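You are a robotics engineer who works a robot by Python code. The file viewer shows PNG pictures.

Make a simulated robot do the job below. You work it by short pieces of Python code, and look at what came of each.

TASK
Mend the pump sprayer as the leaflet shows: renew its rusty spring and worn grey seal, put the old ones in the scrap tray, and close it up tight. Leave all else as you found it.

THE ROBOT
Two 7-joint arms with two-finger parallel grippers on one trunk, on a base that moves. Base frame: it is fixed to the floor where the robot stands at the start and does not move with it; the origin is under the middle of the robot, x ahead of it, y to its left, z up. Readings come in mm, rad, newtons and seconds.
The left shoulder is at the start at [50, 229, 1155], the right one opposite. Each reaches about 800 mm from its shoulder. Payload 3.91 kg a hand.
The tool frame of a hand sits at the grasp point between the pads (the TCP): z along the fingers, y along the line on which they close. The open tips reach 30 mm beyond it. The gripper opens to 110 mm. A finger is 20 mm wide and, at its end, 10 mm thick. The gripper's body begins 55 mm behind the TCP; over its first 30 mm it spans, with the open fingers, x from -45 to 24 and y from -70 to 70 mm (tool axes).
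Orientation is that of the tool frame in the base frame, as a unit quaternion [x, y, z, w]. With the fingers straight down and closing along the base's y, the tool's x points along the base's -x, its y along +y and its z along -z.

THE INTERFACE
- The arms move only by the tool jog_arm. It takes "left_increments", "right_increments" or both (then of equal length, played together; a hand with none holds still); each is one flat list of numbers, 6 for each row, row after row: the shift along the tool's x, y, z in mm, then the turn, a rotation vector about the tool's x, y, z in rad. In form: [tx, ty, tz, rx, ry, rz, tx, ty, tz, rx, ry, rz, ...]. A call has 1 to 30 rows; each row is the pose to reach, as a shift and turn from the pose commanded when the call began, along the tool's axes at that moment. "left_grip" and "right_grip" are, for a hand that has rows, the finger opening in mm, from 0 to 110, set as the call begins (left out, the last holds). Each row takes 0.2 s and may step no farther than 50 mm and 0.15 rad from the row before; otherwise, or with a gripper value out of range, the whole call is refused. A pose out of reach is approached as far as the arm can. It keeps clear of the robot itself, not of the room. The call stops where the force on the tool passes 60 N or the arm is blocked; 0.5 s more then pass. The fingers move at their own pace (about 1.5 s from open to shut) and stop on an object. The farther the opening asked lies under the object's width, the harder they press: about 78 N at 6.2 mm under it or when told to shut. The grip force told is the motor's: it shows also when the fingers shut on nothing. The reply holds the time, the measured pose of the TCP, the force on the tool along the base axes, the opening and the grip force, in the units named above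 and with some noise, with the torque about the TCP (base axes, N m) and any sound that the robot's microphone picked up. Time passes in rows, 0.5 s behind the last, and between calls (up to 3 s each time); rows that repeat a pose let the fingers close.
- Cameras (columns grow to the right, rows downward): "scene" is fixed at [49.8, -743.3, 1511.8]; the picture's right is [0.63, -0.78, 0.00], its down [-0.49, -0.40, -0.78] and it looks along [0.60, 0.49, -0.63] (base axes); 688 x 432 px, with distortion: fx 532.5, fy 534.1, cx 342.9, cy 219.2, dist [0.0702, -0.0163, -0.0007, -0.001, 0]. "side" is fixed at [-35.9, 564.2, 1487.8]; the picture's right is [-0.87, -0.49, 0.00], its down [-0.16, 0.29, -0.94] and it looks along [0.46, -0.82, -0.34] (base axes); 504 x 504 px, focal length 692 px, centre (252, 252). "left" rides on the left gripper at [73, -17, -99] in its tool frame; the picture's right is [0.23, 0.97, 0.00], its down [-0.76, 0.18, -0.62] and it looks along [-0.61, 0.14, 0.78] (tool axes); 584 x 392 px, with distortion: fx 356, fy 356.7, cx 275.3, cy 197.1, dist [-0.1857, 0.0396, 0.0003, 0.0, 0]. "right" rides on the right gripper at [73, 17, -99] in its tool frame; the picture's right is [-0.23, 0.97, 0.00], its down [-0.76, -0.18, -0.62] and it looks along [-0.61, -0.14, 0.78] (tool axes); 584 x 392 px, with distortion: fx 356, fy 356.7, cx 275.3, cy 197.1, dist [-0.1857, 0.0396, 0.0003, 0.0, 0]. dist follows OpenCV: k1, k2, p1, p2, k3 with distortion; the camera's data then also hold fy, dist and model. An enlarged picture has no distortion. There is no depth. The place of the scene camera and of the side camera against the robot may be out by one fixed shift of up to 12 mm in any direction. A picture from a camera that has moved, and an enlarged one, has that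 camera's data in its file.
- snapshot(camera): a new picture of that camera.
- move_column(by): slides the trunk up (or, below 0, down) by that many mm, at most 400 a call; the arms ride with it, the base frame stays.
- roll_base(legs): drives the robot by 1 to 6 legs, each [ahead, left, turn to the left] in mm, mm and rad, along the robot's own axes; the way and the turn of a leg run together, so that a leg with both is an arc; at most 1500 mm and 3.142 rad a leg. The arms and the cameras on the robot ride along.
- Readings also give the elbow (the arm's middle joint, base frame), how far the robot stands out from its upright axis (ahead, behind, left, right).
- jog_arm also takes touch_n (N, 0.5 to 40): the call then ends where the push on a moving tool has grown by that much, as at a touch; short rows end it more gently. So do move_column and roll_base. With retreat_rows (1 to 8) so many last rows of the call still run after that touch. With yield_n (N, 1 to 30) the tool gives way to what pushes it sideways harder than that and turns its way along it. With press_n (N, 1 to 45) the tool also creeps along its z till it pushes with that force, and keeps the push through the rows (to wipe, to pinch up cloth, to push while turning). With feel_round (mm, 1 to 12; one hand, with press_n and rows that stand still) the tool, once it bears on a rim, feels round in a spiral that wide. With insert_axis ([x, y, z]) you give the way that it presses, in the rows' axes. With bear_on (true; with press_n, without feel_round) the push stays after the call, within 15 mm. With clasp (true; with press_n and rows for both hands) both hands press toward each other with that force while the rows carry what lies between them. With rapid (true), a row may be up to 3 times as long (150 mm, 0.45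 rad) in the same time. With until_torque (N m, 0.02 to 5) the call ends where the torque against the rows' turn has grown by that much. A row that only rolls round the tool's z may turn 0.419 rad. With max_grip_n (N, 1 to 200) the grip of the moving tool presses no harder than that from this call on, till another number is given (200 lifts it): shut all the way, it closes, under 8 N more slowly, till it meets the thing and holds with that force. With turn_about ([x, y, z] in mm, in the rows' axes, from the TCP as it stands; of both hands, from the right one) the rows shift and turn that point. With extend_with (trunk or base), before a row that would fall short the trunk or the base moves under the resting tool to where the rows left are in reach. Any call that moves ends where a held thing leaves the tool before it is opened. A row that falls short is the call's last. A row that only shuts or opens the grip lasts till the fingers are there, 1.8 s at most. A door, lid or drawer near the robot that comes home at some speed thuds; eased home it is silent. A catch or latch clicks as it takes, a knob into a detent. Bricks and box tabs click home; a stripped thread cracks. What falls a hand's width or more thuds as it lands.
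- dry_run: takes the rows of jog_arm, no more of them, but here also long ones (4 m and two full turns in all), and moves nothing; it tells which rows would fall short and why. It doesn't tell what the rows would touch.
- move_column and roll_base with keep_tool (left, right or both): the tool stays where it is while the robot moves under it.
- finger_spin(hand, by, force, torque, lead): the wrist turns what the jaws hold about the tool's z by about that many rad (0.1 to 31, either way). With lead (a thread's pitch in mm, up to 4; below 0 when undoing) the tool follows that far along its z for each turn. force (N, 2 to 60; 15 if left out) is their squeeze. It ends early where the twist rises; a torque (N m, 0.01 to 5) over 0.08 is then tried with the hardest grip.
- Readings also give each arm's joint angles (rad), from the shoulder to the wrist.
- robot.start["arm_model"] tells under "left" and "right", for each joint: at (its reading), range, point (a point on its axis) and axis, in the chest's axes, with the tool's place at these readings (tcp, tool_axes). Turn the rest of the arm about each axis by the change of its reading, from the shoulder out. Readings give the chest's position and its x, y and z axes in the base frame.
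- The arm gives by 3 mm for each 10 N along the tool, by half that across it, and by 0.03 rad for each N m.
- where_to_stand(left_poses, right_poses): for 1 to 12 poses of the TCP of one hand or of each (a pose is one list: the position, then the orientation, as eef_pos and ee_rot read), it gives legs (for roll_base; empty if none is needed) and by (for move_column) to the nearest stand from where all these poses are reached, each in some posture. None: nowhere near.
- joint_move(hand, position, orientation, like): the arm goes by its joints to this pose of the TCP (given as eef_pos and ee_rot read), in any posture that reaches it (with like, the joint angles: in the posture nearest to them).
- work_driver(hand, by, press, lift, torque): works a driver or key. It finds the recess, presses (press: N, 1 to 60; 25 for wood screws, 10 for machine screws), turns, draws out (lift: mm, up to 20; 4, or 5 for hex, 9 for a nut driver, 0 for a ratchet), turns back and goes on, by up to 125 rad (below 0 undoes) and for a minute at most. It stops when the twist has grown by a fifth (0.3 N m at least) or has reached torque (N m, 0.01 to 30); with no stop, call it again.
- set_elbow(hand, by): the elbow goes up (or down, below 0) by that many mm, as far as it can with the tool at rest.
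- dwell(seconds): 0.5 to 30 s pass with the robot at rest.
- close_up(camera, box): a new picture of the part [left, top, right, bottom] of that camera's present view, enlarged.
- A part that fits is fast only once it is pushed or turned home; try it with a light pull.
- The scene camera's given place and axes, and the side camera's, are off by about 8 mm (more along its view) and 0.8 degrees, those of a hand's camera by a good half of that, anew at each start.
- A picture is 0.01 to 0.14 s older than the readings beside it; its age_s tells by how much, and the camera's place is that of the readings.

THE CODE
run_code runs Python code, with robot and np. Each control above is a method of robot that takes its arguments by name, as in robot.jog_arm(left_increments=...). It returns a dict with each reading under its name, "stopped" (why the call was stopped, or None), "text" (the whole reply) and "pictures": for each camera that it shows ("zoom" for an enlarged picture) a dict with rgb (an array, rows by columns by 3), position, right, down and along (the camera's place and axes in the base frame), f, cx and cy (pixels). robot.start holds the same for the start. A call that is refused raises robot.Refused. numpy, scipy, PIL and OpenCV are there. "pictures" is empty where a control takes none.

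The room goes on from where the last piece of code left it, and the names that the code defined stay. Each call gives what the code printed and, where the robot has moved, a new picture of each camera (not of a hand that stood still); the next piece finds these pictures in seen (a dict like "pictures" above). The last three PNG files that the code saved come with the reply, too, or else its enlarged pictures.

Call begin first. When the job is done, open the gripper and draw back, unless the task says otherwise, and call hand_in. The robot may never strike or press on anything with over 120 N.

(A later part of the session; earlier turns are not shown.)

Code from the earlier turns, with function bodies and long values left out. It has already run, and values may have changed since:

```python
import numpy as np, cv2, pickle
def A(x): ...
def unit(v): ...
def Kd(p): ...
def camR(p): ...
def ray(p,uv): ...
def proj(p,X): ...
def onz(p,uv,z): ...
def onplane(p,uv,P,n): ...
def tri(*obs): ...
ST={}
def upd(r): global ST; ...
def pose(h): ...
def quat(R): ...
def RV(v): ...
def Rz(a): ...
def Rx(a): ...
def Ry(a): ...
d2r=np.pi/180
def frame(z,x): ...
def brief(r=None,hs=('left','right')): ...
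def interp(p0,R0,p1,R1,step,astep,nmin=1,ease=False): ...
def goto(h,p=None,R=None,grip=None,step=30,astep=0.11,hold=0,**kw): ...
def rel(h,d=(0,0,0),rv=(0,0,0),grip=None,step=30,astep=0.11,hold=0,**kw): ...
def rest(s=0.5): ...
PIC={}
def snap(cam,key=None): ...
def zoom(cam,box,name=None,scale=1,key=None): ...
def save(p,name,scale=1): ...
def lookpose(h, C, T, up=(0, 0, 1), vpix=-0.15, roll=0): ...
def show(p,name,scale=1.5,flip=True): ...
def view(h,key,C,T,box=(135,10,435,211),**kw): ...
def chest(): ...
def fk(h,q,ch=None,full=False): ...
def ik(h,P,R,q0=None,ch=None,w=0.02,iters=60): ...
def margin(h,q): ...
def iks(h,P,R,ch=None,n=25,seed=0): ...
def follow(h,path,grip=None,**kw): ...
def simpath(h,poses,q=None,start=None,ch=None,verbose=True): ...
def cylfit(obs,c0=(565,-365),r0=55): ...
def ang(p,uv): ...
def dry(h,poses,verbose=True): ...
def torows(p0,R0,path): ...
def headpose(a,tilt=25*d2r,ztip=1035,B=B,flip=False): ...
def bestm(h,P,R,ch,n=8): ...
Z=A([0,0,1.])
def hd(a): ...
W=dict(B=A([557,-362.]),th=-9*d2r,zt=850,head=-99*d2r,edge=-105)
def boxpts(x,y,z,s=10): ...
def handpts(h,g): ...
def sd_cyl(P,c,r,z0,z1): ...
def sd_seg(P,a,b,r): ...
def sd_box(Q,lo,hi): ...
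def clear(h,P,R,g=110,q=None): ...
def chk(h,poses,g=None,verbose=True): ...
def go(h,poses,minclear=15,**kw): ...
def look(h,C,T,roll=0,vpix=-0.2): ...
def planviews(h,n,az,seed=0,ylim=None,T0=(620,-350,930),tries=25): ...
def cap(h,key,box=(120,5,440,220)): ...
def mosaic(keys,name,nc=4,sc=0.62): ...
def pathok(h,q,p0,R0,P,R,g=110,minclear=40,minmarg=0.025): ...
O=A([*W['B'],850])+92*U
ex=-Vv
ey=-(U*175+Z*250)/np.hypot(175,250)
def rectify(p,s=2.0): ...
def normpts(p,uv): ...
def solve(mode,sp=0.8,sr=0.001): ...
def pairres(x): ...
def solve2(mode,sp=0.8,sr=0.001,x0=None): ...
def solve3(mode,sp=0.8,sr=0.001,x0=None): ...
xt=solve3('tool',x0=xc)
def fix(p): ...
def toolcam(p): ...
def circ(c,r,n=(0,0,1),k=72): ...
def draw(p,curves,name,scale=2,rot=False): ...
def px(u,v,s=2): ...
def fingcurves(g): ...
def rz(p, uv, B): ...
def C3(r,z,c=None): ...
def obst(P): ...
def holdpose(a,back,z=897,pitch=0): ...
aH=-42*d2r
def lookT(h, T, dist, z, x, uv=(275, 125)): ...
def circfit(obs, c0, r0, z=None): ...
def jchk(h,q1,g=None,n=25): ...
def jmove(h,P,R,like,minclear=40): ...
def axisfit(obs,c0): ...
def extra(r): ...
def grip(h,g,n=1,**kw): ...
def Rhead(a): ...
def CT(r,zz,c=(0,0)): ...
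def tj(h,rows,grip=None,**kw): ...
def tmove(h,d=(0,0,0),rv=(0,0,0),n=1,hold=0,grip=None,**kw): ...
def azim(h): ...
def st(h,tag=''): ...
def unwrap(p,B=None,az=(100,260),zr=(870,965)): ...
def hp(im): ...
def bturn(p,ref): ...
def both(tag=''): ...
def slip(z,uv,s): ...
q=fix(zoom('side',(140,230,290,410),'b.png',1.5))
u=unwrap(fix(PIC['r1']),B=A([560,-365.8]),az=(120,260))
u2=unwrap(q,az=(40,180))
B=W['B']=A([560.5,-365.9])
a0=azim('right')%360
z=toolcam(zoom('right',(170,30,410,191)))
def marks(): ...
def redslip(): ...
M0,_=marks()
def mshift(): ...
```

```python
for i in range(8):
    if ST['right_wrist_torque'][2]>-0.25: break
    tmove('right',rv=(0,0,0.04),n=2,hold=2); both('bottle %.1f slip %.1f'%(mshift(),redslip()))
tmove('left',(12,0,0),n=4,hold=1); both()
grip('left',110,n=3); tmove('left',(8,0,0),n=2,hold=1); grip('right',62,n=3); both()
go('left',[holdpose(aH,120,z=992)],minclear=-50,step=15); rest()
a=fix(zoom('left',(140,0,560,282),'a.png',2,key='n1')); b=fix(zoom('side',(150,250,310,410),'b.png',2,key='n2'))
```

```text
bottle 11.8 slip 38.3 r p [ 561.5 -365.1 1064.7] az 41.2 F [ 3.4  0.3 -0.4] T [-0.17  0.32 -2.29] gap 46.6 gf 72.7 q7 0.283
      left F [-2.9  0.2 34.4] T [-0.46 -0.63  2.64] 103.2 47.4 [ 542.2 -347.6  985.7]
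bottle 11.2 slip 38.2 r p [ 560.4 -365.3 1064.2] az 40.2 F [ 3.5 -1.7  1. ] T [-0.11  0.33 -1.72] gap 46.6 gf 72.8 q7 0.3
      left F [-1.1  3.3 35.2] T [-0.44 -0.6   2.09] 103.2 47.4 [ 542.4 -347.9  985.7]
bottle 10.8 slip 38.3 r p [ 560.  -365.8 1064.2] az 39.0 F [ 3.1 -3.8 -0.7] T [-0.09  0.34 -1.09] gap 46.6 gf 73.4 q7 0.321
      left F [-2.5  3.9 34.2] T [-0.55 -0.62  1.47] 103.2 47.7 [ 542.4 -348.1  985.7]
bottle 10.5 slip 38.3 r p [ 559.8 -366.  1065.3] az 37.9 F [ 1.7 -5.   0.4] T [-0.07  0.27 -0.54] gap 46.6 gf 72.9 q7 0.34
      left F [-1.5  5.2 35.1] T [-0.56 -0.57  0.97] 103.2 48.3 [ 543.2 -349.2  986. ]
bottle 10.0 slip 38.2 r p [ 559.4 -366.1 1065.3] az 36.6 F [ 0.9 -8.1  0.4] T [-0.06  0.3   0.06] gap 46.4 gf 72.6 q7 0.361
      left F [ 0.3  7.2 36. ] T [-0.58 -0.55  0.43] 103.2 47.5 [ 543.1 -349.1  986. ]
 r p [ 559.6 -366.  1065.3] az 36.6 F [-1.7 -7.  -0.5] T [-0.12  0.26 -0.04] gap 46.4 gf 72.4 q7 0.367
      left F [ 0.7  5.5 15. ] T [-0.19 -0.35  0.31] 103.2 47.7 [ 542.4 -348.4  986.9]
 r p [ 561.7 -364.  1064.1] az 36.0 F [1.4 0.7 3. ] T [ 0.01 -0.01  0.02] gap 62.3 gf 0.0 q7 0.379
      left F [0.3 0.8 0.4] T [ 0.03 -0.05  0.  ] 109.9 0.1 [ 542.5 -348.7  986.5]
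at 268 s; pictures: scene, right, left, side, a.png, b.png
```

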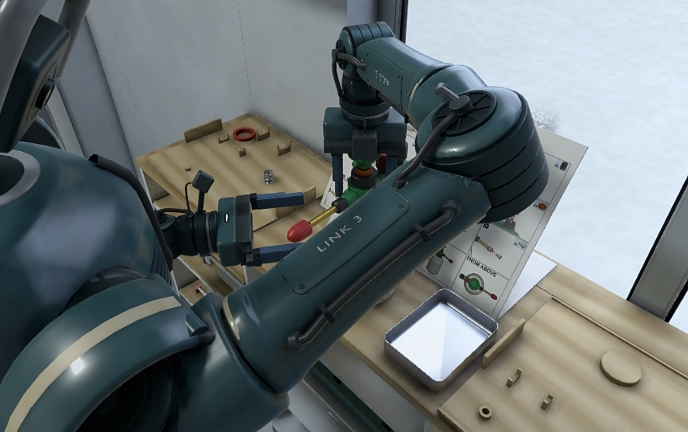

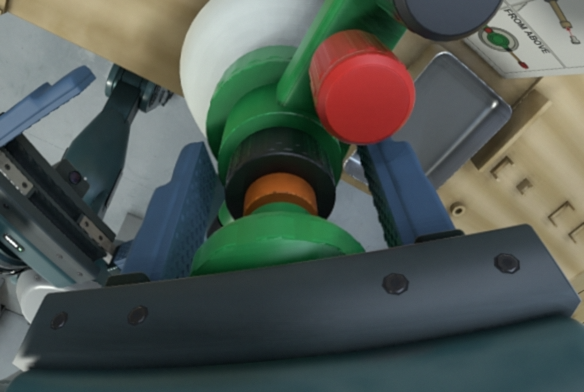

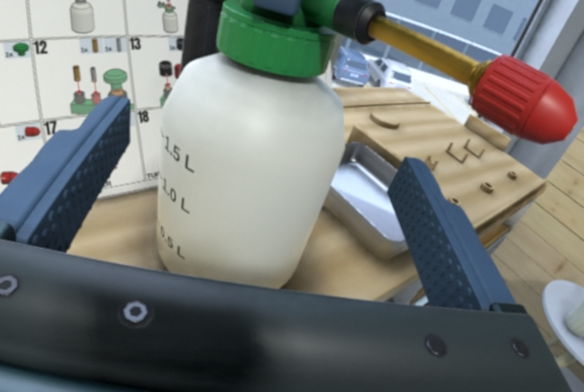

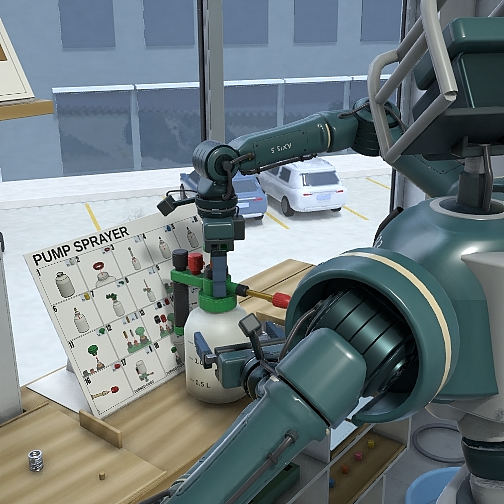

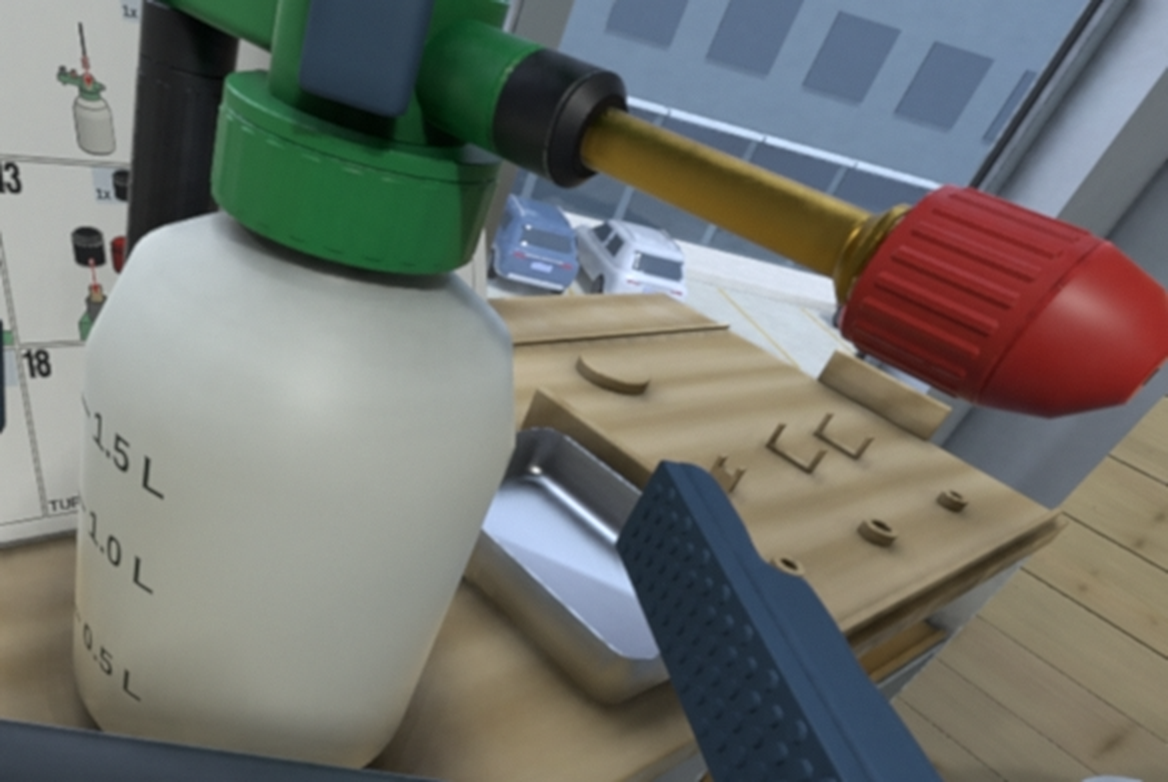

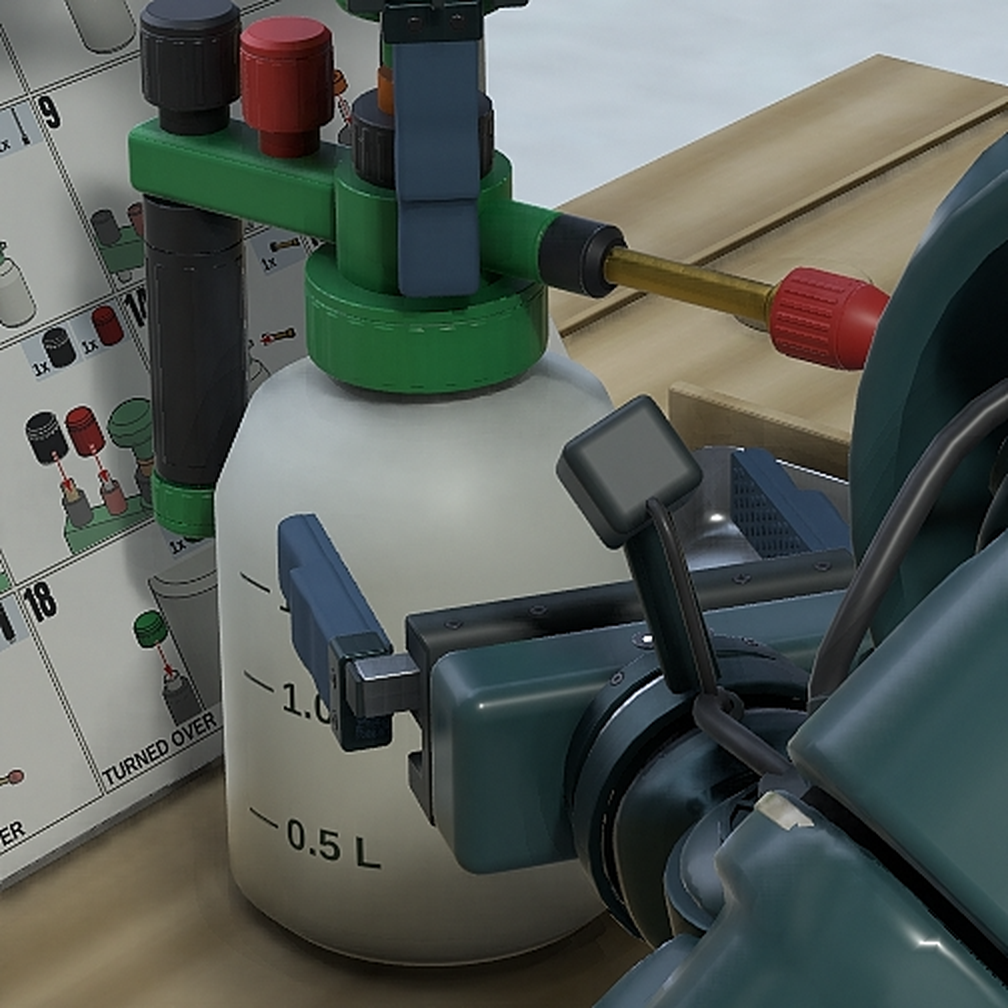

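```python
x,e=axisfit([(a,px(79,480),60.1),(a,px(75,620),60.1),(a,px(498,490),60.1),(a,px(425,660),60.1),(a,px(216,150),33),(a,px(484,215),33)],(560,-366)); print(x,e)
B=W['B']=x
def azof(X,B): return np.degrees(np.arctan2(X[1]-B[1],X[0]-B[0]))%360
X1=tri((a,px(853,250)),(b,px(770,305))); X2=tri((a,px(598,140)),(b,px(614,263))); print(X1,X2,azof(X1[0],B),azof(X2[0],B))
def oncyl(p,uv,B,r=60):
    o,d=ray(p,uv); oo=o[:2]-B; aa=d[:2]@d[:2]; bb=oo@d[:2]; t=(-bb-np.sqrt(bb*bb-aa*(oo@oo-r*r)))/aa; return o+t*d
for p,uv in[(a,(145,484)),(a,(135,578)),(a,(124,688)),(b,(359,863))]:
    X=oncyl(p,px(*uv),B); print('L corner now',azof(X,B),X[2])
c=fix(PIC['L2z']); B0=A([560,-365.8])
for uv in[(891,272),(925,288),(962,308)]:
    X=oncyl(c,px(*uv),B0); print('L corner start',azof(X,B0),X[2])
sb=fix(PIC['sb'])
for uv in[(302,374),(302,448),(303,546)]:
    X=oncyl(sb,px(*uv,1.6),B0); print('L corner start (scene)',azof(X,B0),X[2])
r1z=fix(PIC['r1z']); X=onz(r1z,(103,206),1042.5); print(azof(X,B0))
W['head']=azof(X1[0],B)*d2r
```

```text
[ 561.83 -364.56] [ 0.13 -0.26  0.47 -0.14  0.03 -0.4 ]
(array([ 449.45, -353.59, 1042.84]), [0.2, 0.2]) (array([ 499.86, -360.29, 1042.05]), [0.0, 0.0]) 174.42503914069025 176.05823417332826
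L corner now 101.611253210695 948.0435961817335
L corner now 101.32210206699554 917.9722948632052
L corner now 101.16837490745516 874.9729071061086
L corner now 101.46887614427771 875.2920478105256
L corner start 188.33530452496785 942.4313893988806
L corner start 188.5404700811196 911.0048860146142
L corner start 188.14127701045996 869.3909703114302
L corner start (scene) 188.22045481771698 947.5201401606317
L corner start (scene) 188.00860928636575 917.237885227888
L corner start (scene) 188.0507964310943 875.0474776625547
262.05538754407513
at 268 s; pictures: none, as the robot has not moved
```

```python
goto('right',A([*B,1124]),None,step=15,hold=1); rest()
goto('right',A([*B,1124]),Rhead(-60*d2r),hold=1); rest(); goto('right',A([*B,1124]),Rhead(-60*d2r),hold=1)
z=toolcam(zoom('right',(170,60,410,221))); draw(z,[CT(24,9),CT(24,18),CT(19.1,51)],'a.png',1.5)
grip('right',0,n=8,max_grip_n=20); grip('right',0,n=3,max_grip_n=200); rest(); st('right')
b0=fix(zoom('side',(170,215,290,335)))
for i in range(4):
    tmove('right',(0,0,-2),n=2,hold=2); st('right')
b1=fix(zoom('side',(170,215,290,335))); save(np.hstack([b0['rgb'],b1['rgb']]),'b.png',1.2)
```

```text
r p [ 562.  -364.6 1124.2] az -59.8 F [ 0.2 -0.1 -0.3] T [ 0.01 -0.03  0.03] gap 45.6 gf 74.4 q7 1.89
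 r p [ 562.9 -365.5 1126.1] az -59.7 F [-0.6  0.2 -1.2] T [ 0.02 -0.03 -0.04] gap 45.6 gf 74.4 q7 1.887
 r p [ 563.  -364.8 1128.6] az -59.7 F [-2.1  0.3 -0.4] T [0.01 0.05 0.02] gap 45.6 gf 74.9 q7 1.885
 r p [ 563.2 -364.6 1131. ] az -59.7 F [-0.9  0.4 -0.4] T [ 0.02  0.06 -0.01] gap 45.6 gf 74.5 q7 1.883
 r p [ 563.6 -365.8 1131.1] az -59.7 F [ 0.3  0.3 -0.6] T [-0.02  0.05  0.01] gap 45.6 gf 74.2 q7 1.883
at 282 s; pictures: scene, right, side, a.png, b.png
```

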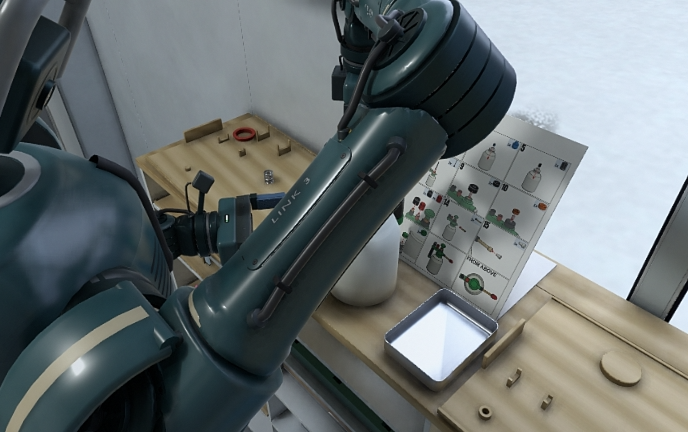

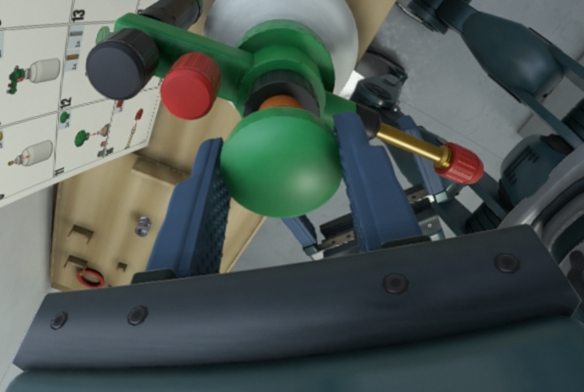

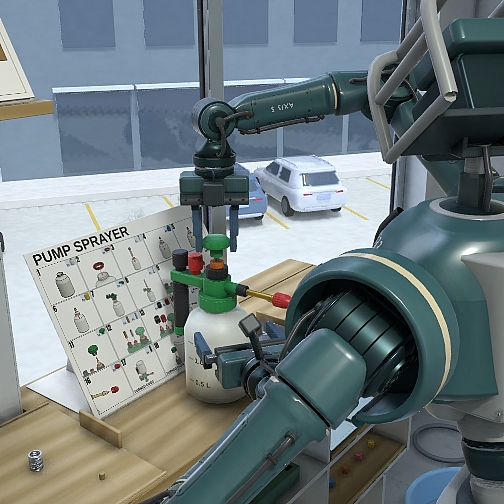

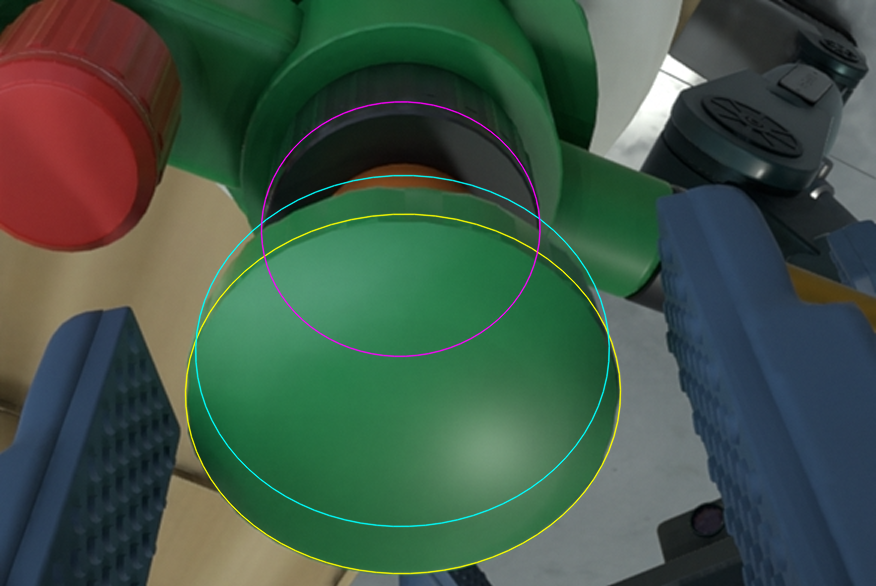

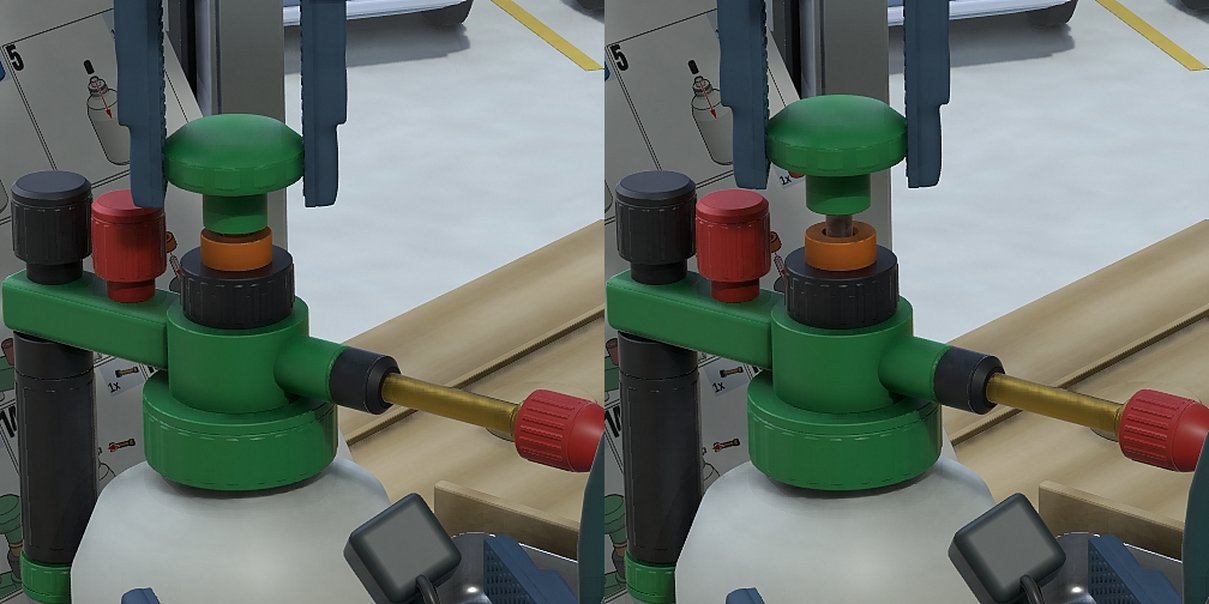

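```python
tmove('right',(0,0,-14),n=7,hold=2,touch_n=3); st('right')
ims=[zoom('side',(185,215,255,285))['rgb']]
for i in range(6):
    tmove('right',rv=(0,0,-0.06),n=2,hold=2); st('right')
    if abs(ST['right_wrist_torque'][2])>0.5: break
ims.append(zoom('side',(185,215,255,285))['rgb']); save(np.hstack(ims),'a.png',1.2)
```

```text
r p [ 562.8 -365.  1147.6] az -59.8 F [ 0.1  0.  -1. ] T [0.03 0.02 0.01] gap 45.6 gf 73.9 q7 1.873
 r p [ 563.1 -363.9 1146.8] az -56.7 F [-0.6  0.4 -0.6] T [ 0.06  0.05 -0.01] gap 45.6 gf 74.2 q7 1.822
 r p [ 562.5 -365.3 1145.7] az -53.1 F [-0.5  1.1 -0.7] T [ 0.04  0.13 -0.03] gap 45.6 gf 74.3 q7 1.77
 r p [ 562.9 -365.1 1145.5] az -49.8 F [ 0.2  0.8 -0.6] T [-0.01  0.01  0.03] gap 45.6 gf 74.0 q7 1.716
 r p [ 563.7 -364.4 1147.6] az -46.2 F [-1.   0.3 -0.4] T [ 0.05  0.04 -0.01] gap 45.6 gf 74.6 q7 1.656
 r p [ 563.5 -364.2 1147.3] az -42.8 F [-0.5  0.3 -0.4] T [0.05 0.05 0.07] gap 45.6 gf 74.4 q7 1.602
 r p [ 562.8 -364.5 1146.9] az -39.5 F [-0.2  0.4 -0.3] T [ 0.   -0.01 -0.02] gap 45.6 gf 74.6 q7 1.55
at 289 s; pictures: scene, right, side, a.png
```

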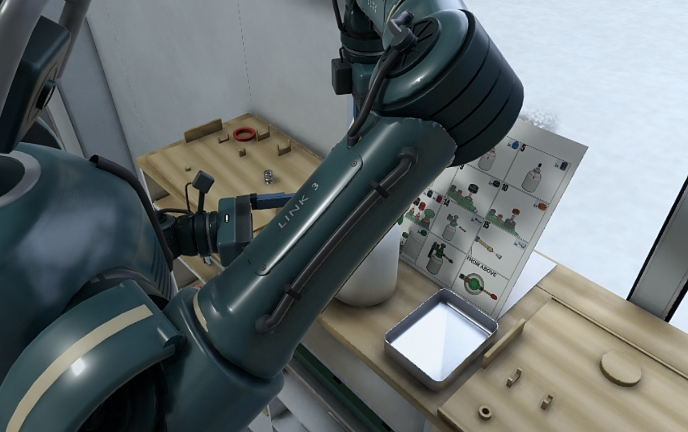

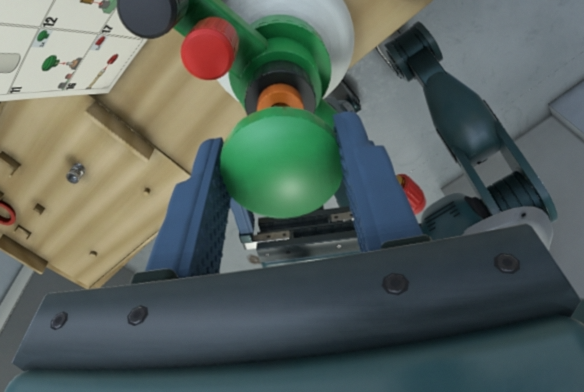

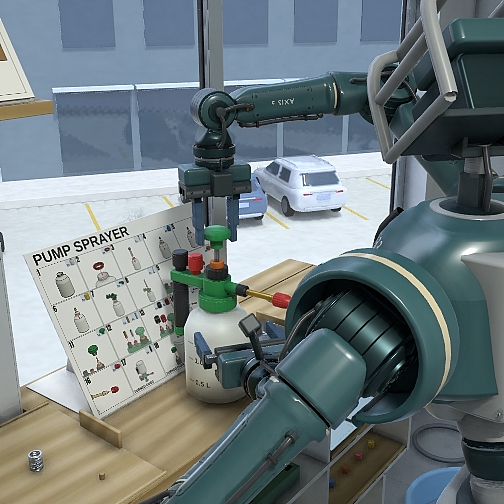

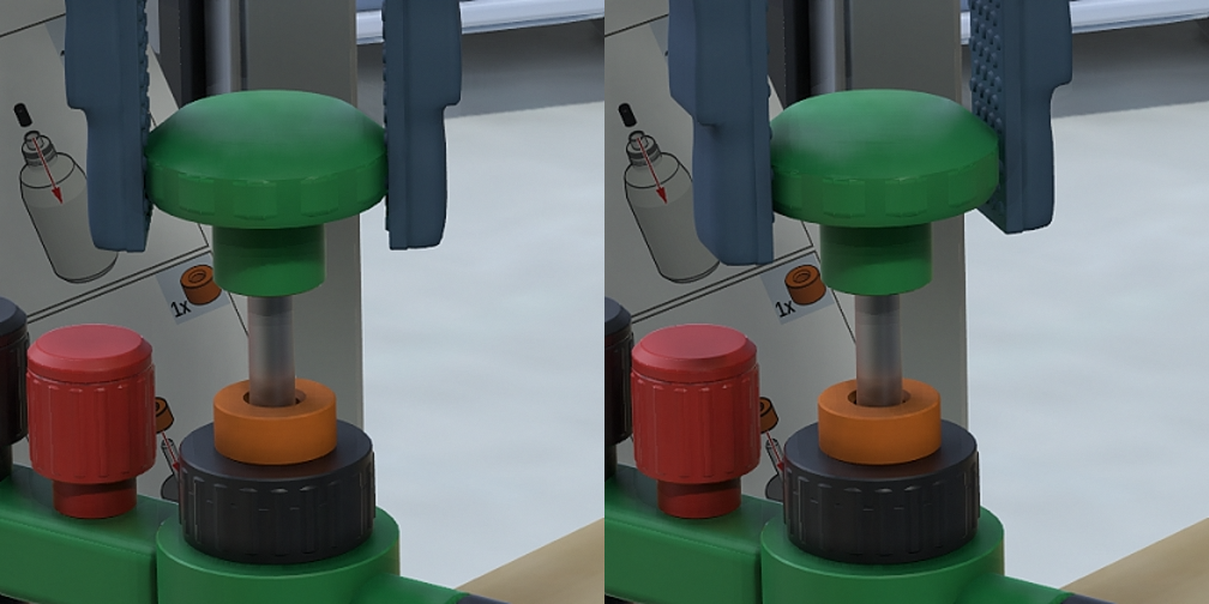

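```python
P,R=pose('right')
dry('right',[(P+Z*110,R)])
r=tmove('right',(0,0,-110),n=28,touch_n=2.5); rest(); brief(hs=['right'])
zoom('side',(150,140,310,330),'a.png',1.5)
P1,_=pose('right'); dz=P1[2]-1124
tmove('right',(0,0,dz-6),n=14,touch_n=5); tmove('right',(0,0,10),n=10,touch_n=3); rest(); st('right')
```

```text
dry: every row is in reach
  ! right stopped in row 15 (right hand): the force on the tool changed by as much as was asked; the commanded pose now lies on the row's line, as far along as the tool got ["stopped in row 15 (right hand): the force on the tool changed by as much as was asked; the commanded pose now lies on the row's line, as far along as the tool got"]
right p [ 561.3 -366.6 1199.5] z [-0.001, 0.004, -1.0] x [0.771, -0.636, -0.003] F [ 0.1  0.6 -1.4] T [ 0.05  0.09 -0.01] gap 45.6 gf 74.3 q [ 2.31  0.17 -1.94  1.25 -0.82  1.62  1.51] el [ 347. -578. 1362.]
t 293.4 stopped None chest [ 105.8 -273.9 1159.1] []
  ! right stopped in row 8 (right hand): the force on the tool changed by as much as was asked; the commanded pose now lies on the row's line, as far along as the tool got ["stopped in row 8 (right hand): the force on the tool changed by as much as was asked; the commanded pose now lies on the row's line, as far along as the tool got"]
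 r p [ 561.3 -363.9 1126. ] az -39.4 F [0.2 0.2 0.4] T [-0.06  0.06  0.03] gap 45.6 gf 74.6 q7 1.581
at 299 s; pictures: scene, right, side, a.png
```

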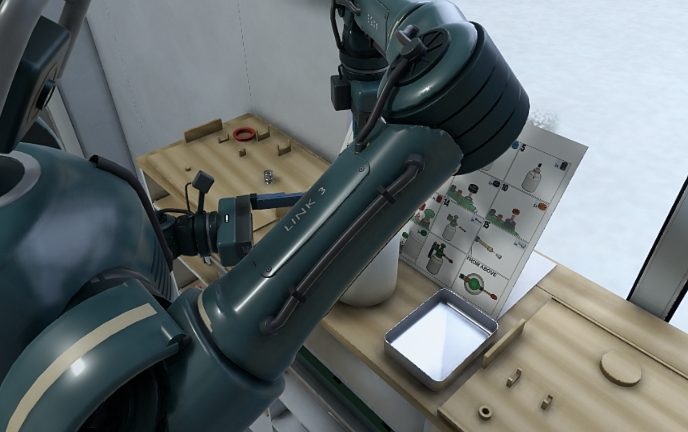

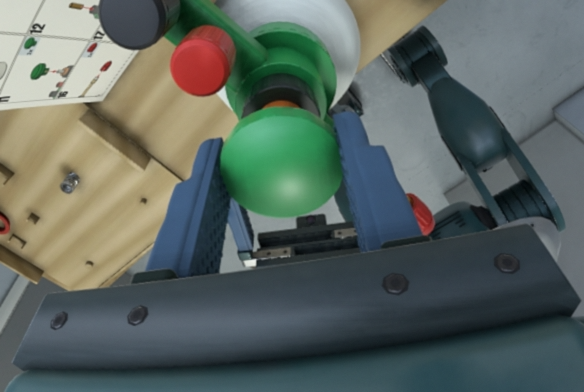

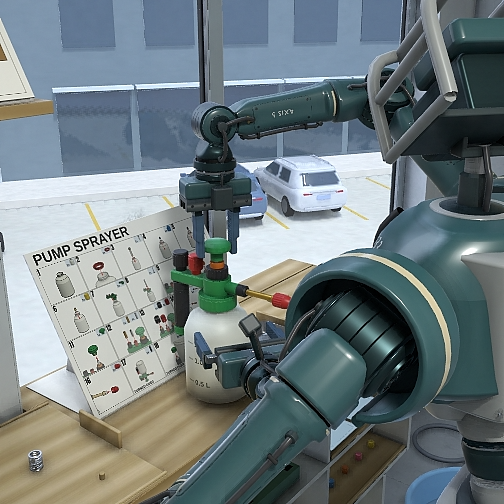

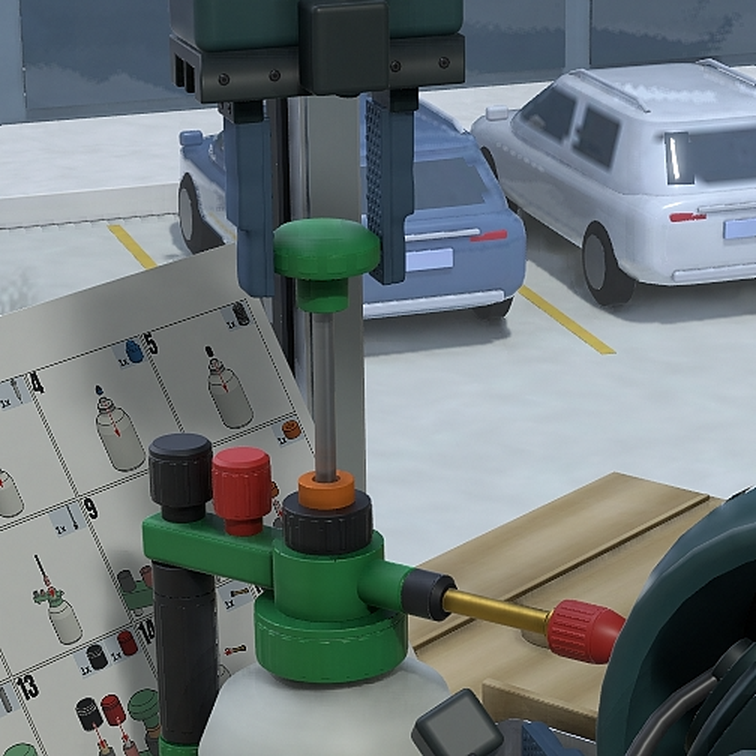

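```python
grip('right',110,n=3); tmove('right',(0,0,-60),n=4)
W['head']=174.5*d2r
n0=np.cross(ex,ey); print(n0)
xs=xt[24:27]; nL=unit(n0+ex*xs[1]/1000+ey*xs[2]/1000); PL0=O-150*ey+n0*xs[0]
exL=unit(np.cross(Z,nL))*np.sign(np.cross(Z,nL)@ex); eyL=np.cross(nL,exL); eyL*=np.sign(eyL@ey)
v=lookT('right',(740,-330,1000),215,(0.72,0.25,-0.62),(0.5,-0.1,0.8),uv=(275,120))
chk('right',[v]); go('right',[v],minclear=20); rest()
def sheet(cam,x0,x1,y0,y1,s=8):
    p=fix(snap(cam)); C=[PL0+x*exL+y*eyL for x in(x0,x1) for y in(y0,y1)]; uv=proj(p,C)
    lo=np.maximum(uv.min(0)-2,0); hi=np.minimum(uv.max(0)+2,[p['rgb'].shape[1],p['rgb'].shape[0]])
    z=fix(zoom(cam,(*lo,*hi))); X,Y=np.meshgrid(np.arange(x0,x1,1/s),np.arange(y0,y1,1/s))
    uv=proj(z,(PL0+X[...,None]*exL+Y[...,None]*eyL).reshape(-1,3)).reshape(*X.shape,2).astype(np.float32)
    return cv2.remap(z['rgb'],uv[...,0],uv[...,1],cv2.INTER_CUBIC)
save(sheet('right',-220,220,-160,160,2.5),'a.png')
```

```text
[ 0.81 -0.13 -0.57]
  chk [ 685. -361. 1074.] clear -11 body/knob ikerr 0 [ 2.12  0.31 -2.18  1.68 -2.    0.58  1.56]
  chk [ 685. -361. 1074.] clear -11 body/knob ikerr 0 [ 2.12  0.31 -2.18  1.68 -2.    0.58  1.56]
Traceback (most recent call last):
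  File "code64", line 8, in <module>
    chk('right',[v]); go('right',[v],minclear=20); rest()
                      ~~^^^^^^^^^^^^^^^^^^^^^^^^^
RuntimeError: too close
at 302 s; pictures: scene, right, side
```

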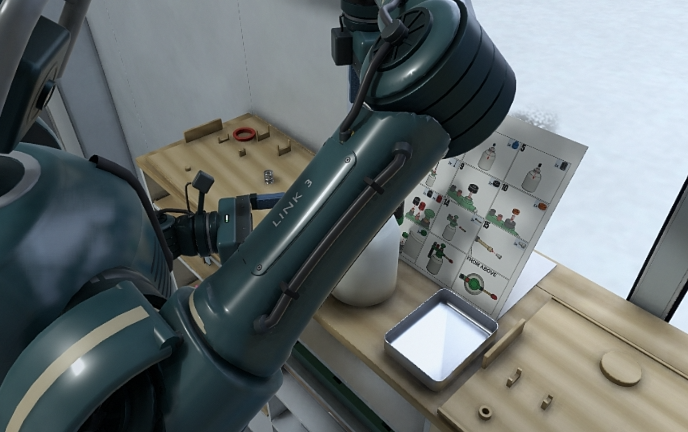

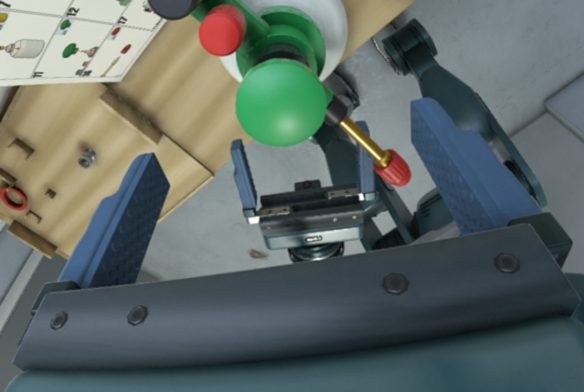

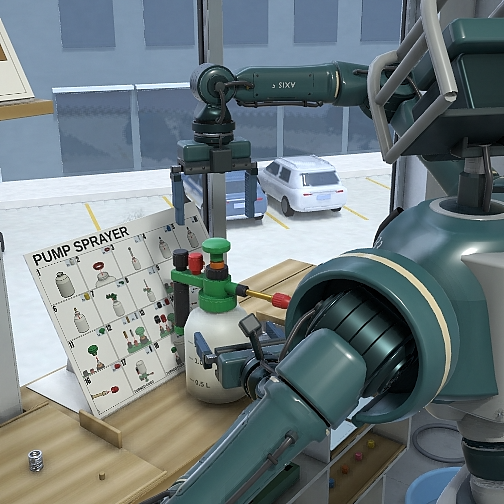

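```python
go('right',[(A([600,-360,1190]),Rhead(60*d2r)),(A([650,-340,1180]),frame((0.15,0,-1),hd(165*d2r)))],minclear=20); rest()
def sheet(cam,x0,x1,y0,y1,s=8):
    p=fix(snap(cam)); C=[PL0+x*exL+y*eyL for x in(x0,x1) for y in(y0,y1)]; uv=proj(p,C)
    lo=np.maximum(uv.min(0)-2,0); hi=np.minimum(uv.max(0)+2,[p['rgb'].shape[1],p['rgb'].shape[0]])
    z=fix(zoom(cam,(*lo,*hi))); X,Y=np.meshgrid(np.arange(x0,x1,1/s),np.arange(y0,y1,1/s))
    uv=proj(z,(PL0+X[...,None]*exL+Y[...,None]*eyL).reshape(-1,3)).reshape(*X.shape,2).astype(np.float32)
    return cv2.remap(z['rgb'],uv[...,0],uv[...,1],cv2.INTER_CUBIC)
save(sheet('right',-220,220,-160,160,2.5),'a.png')
```

```text
at 310 s; pictures: scene, right, side, a.png
```

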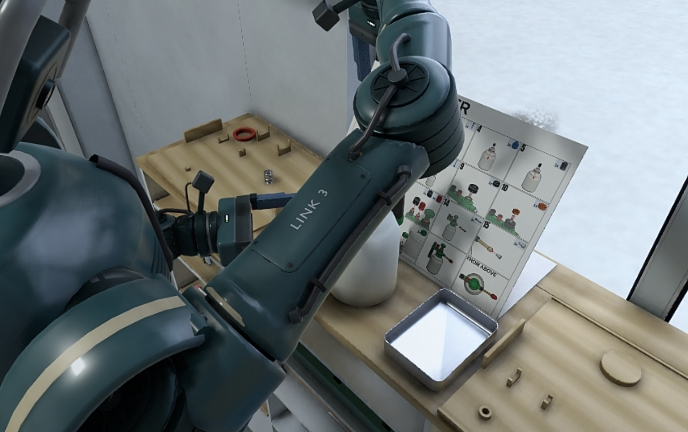

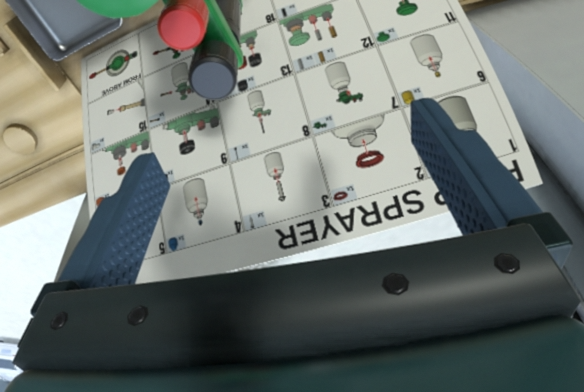

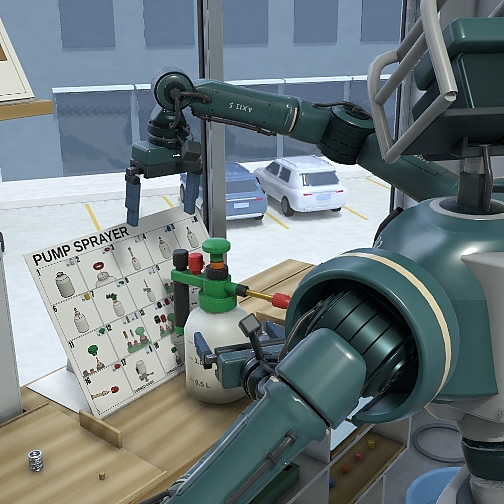

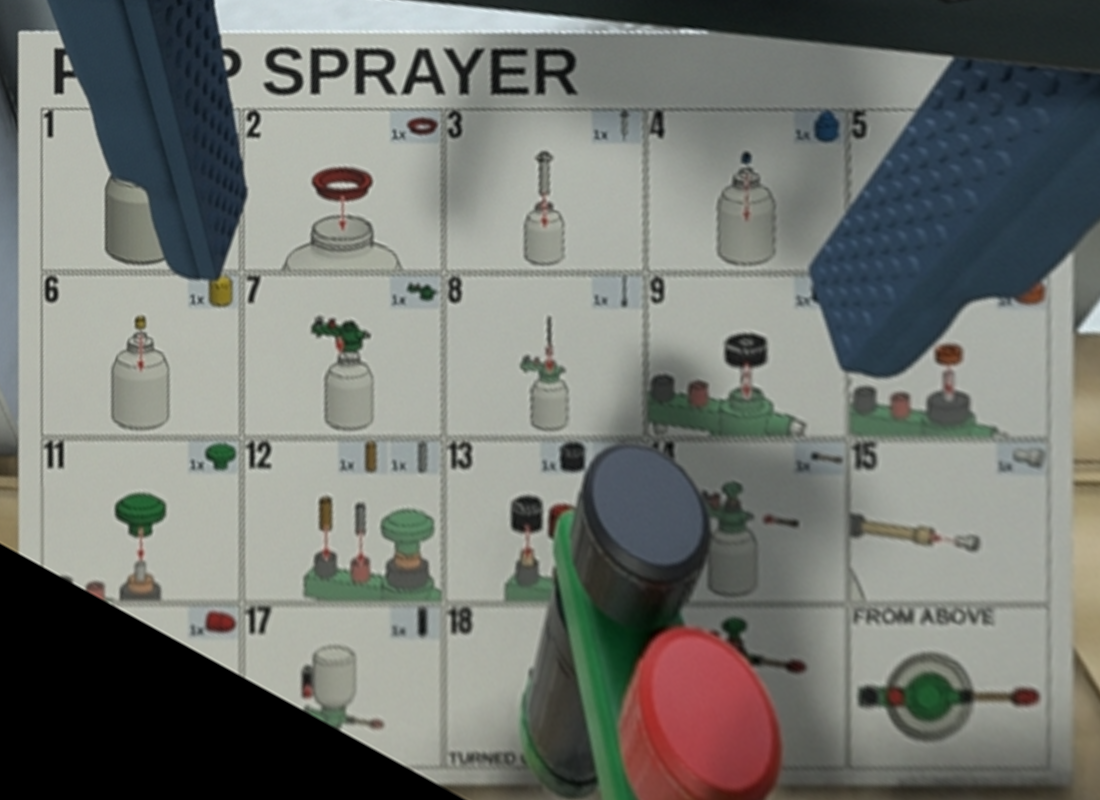

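```python
def pan(r,c,s=7):
    x0=-204+c*80.7; y0=-117+r*66; return sheet('right',x0,x0+81,y0,y0+66,s)
save(np.vstack([np.hstack([pan(0,1),pan(0,2)]),np.hstack([pan(1,1),pan(1,2)])]),'a.png')
save(np.hstack([pan(0,3),pan(1,3)]),'b.png')
save(np.vstack([sheet('right',115,215,135,162,10),sheet('scene',115,215,135,162,10)]),'c.png')
```

```text
at 310 s; pictures: a.png, b.png, c.png
```

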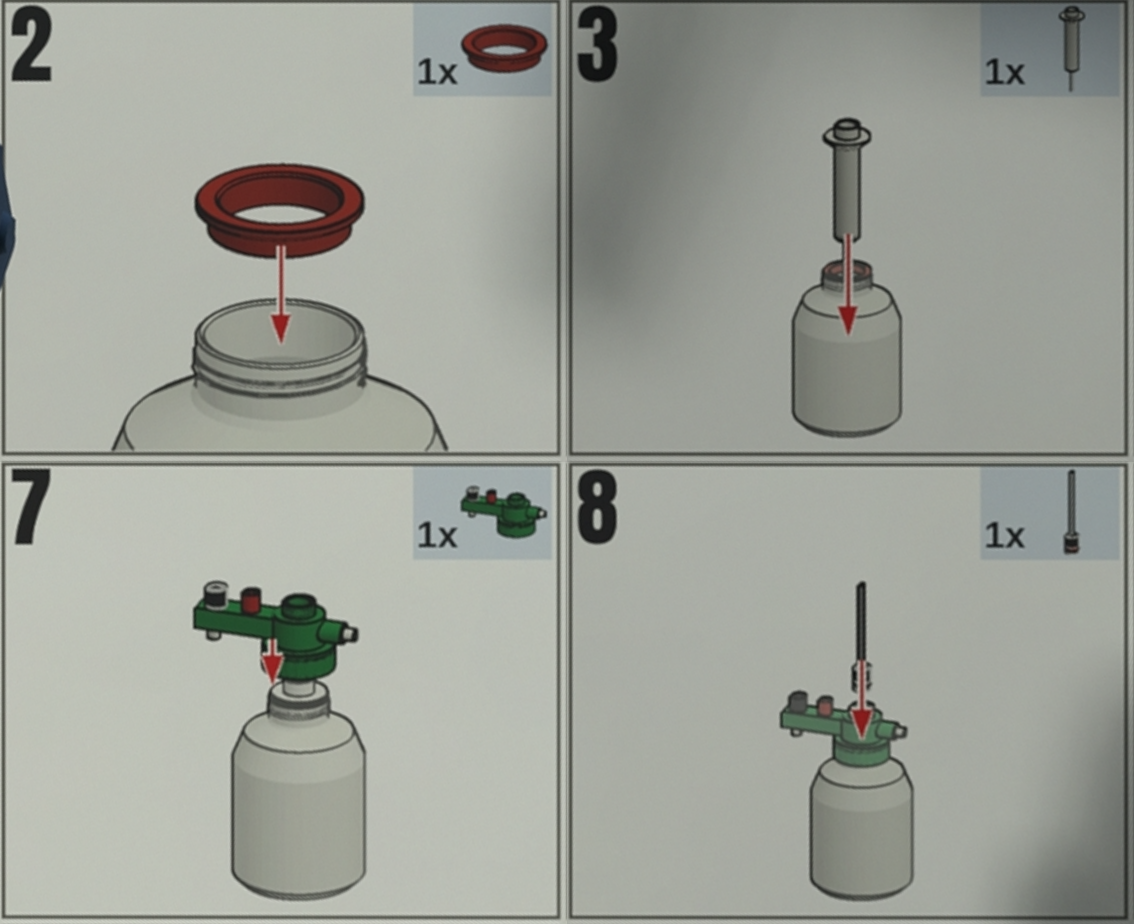

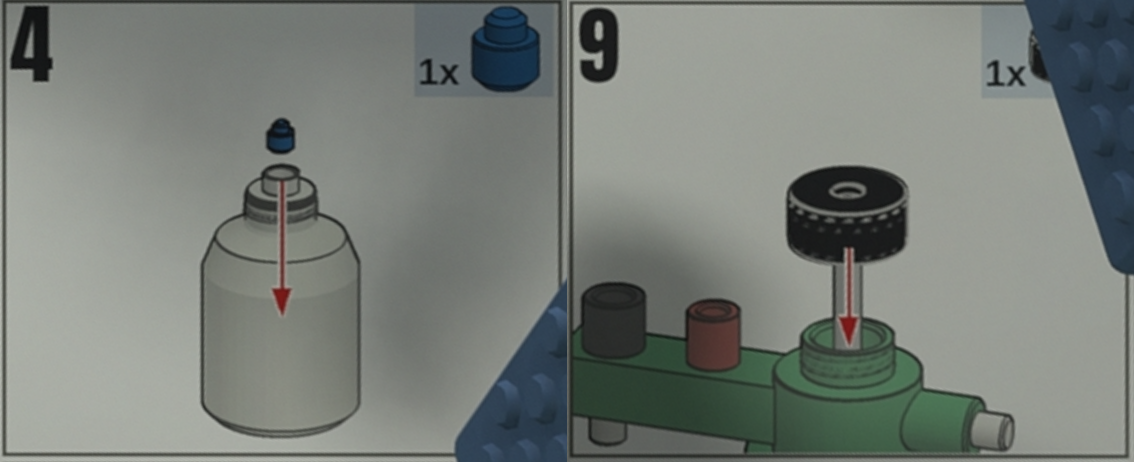

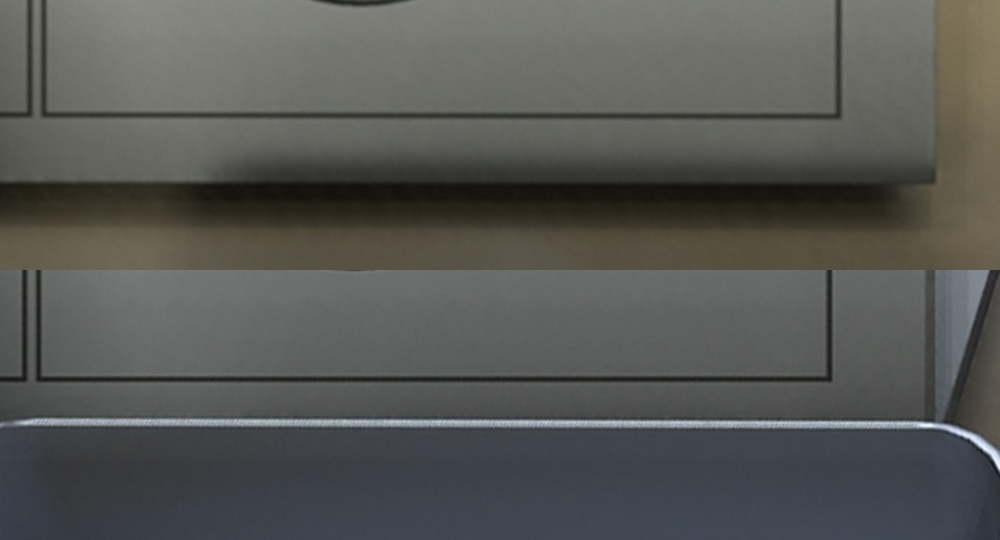

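```python
src=r'''
def cappose(a,tilt=50*d2r,zc=1064,over=0,back=0):
    # tip edge's middle near the axis; camera on the upper side
    l=hd(a); z=-(l*np.sin(tilt)+Z*np.cos(tilt)); R=frame(z,Z)
    return A([*W['B'],zc])+z*(over-30-back),R
def shoulder(f=45,down=20,z=986.5):
    goto('left',*holdpose(aH,70,z=z+1),grip=110,step=15); rest(); goto('left',*holdpose(aH,66,z=z)); rest()
    r=goto('left',*holdpose(aH,22,z=z),step=3,touch_n=3); rest()
    if r['stopped']: raise RuntimeError('touched')
    grip('left',96,n=5,max_grip_n=25); tmove('left',(-5,0,0),n=3,hold=1); grip('left',96,n=4,max_grip_n=f); rest()
    for i in range(7):
        if ST['left_force'][2]>down: break
        tmove('left',(-3,0,0),n=2,hold=2)
    st('left')
def unshoulder(back=120):
    for i in range(4):
        if ST['left_force'][2]<8: break
        tmove('left',(5,0,0),n=2,hold=1)
    grip('left',110,n=3,max_grip_n=200); tmove('left',(6,0,0),n=2,hold=1)
    goto('left',*holdpose(aH,back,z=992),step=15); rest()
'''
open('h17.py','w').write(src); exec(src)
W['skip']=('knob',)
aC=222*d2r
path=[(A([600,-380,1200]),Rhead(100*d2r)),(A([540,-400,1200]),frame((0.2,0.2,-1),hd(42*d2r))),cappose(aC,zc=1070,back=60),cappose(aC,zc=1068,over=5)]
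chk('right',path,g=50); dry('right',path)
chk('right',[cappose(a*d2r,zc=1068,over=5) for a in(222,240,260)],g=40)
```

```text
chk [ 600. -380. 1200.] clear 65 fing/handle ikerr 0 [ 2.06  0.15 -1.6   1.06 -1.16  1.84 -0.94]
  chk [ 540. -400. 1200.] clear 84 fing/handle ikerr 0 [ 2.16  0.51 -1.63  1.63 -1.1   1.49  0.27]
  chk [ 511. -411. 1128.] clear 47 fing/lance ikerr 0 [ 2.    0.96 -1.69  2.27 -1.68  0.81  0.59]
  chk [ 548. -377. 1084.] clear 7 fing/lance ikerr 0 [ 1.89  0.79 -1.75  2.16 -1.89  0.74  0.71]
dry: every row is in reach
  chk [ 548. -377. 1084.] clear -5 fing/handle ikerr 0 [ 1.78  0.8  -1.64  2.16 -1.9   0.81  0.68]
  chk [ 552. -381. 1084.] clear 2 fing/lance ikerr 0 [ 1.74  0.83 -1.61  2.01 -1.41  0.72 -0.03]
  chk [ 559. -383. 1084.] clear 1 fing/lance ikerr 0 [ 1.61  0.77 -1.48  1.78 -1.02  0.94 -0.66]
at 310 s; pictures: scene, side
```

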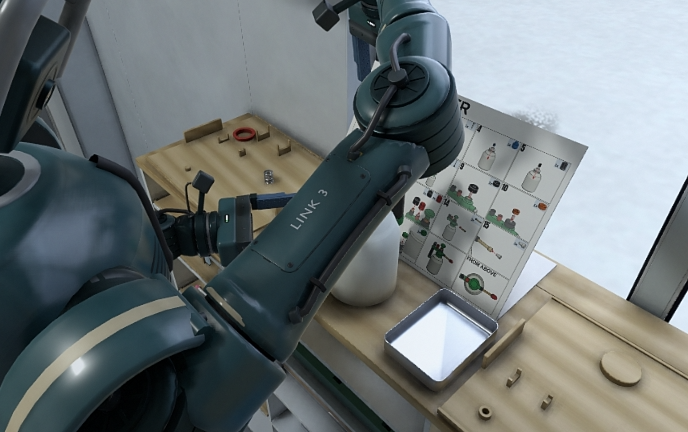

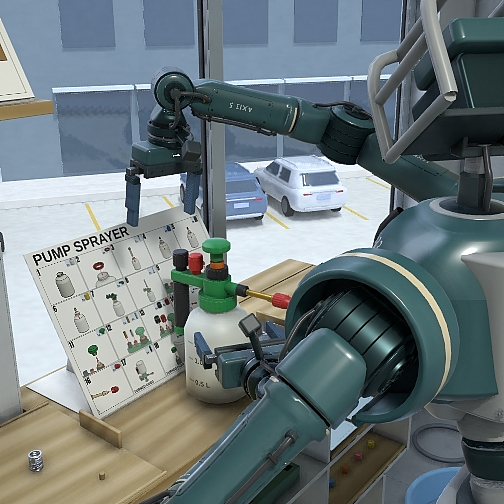

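```python
go('right',path[:3],grip=52)
shoulder()
goto('right',*cappose(aC,zc=1069,back=15),step=10); rest()
goto('right',*cappose(aC,zc=1068.5,over=5),step=3,touch_n=3); rest(); brief(hs=['right'])
p=fix(snap('left')); zoom('side',(175,220,275,320),'a.png',1.5)
```

```text
l p [ 543.8 -347.2  985.7] az 133.3 F [ 1.7  1.2 21.5] T [-0.43 -0.2  -0.01] gap 104.4 gf 44.0 q7 -1.749
right p [ 547.6 -377.6 1085. ] z [0.57, 0.509, -0.645] x [0.48, 0.431, 0.765] F [ 0.6 -0.5  0. ] T [-0.02  0.04  0.04] gap 52.6 gf 0.0 q [ 1.92  0.79 -1.79  2.15 -1.89  0.71  0.72] el [ 310. -745. 1236.]
t 335.0 stopped None chest [ 104.9 -274.9 1160.1] []
at 335 s; pictures: scene, right, left, side, a.png
```

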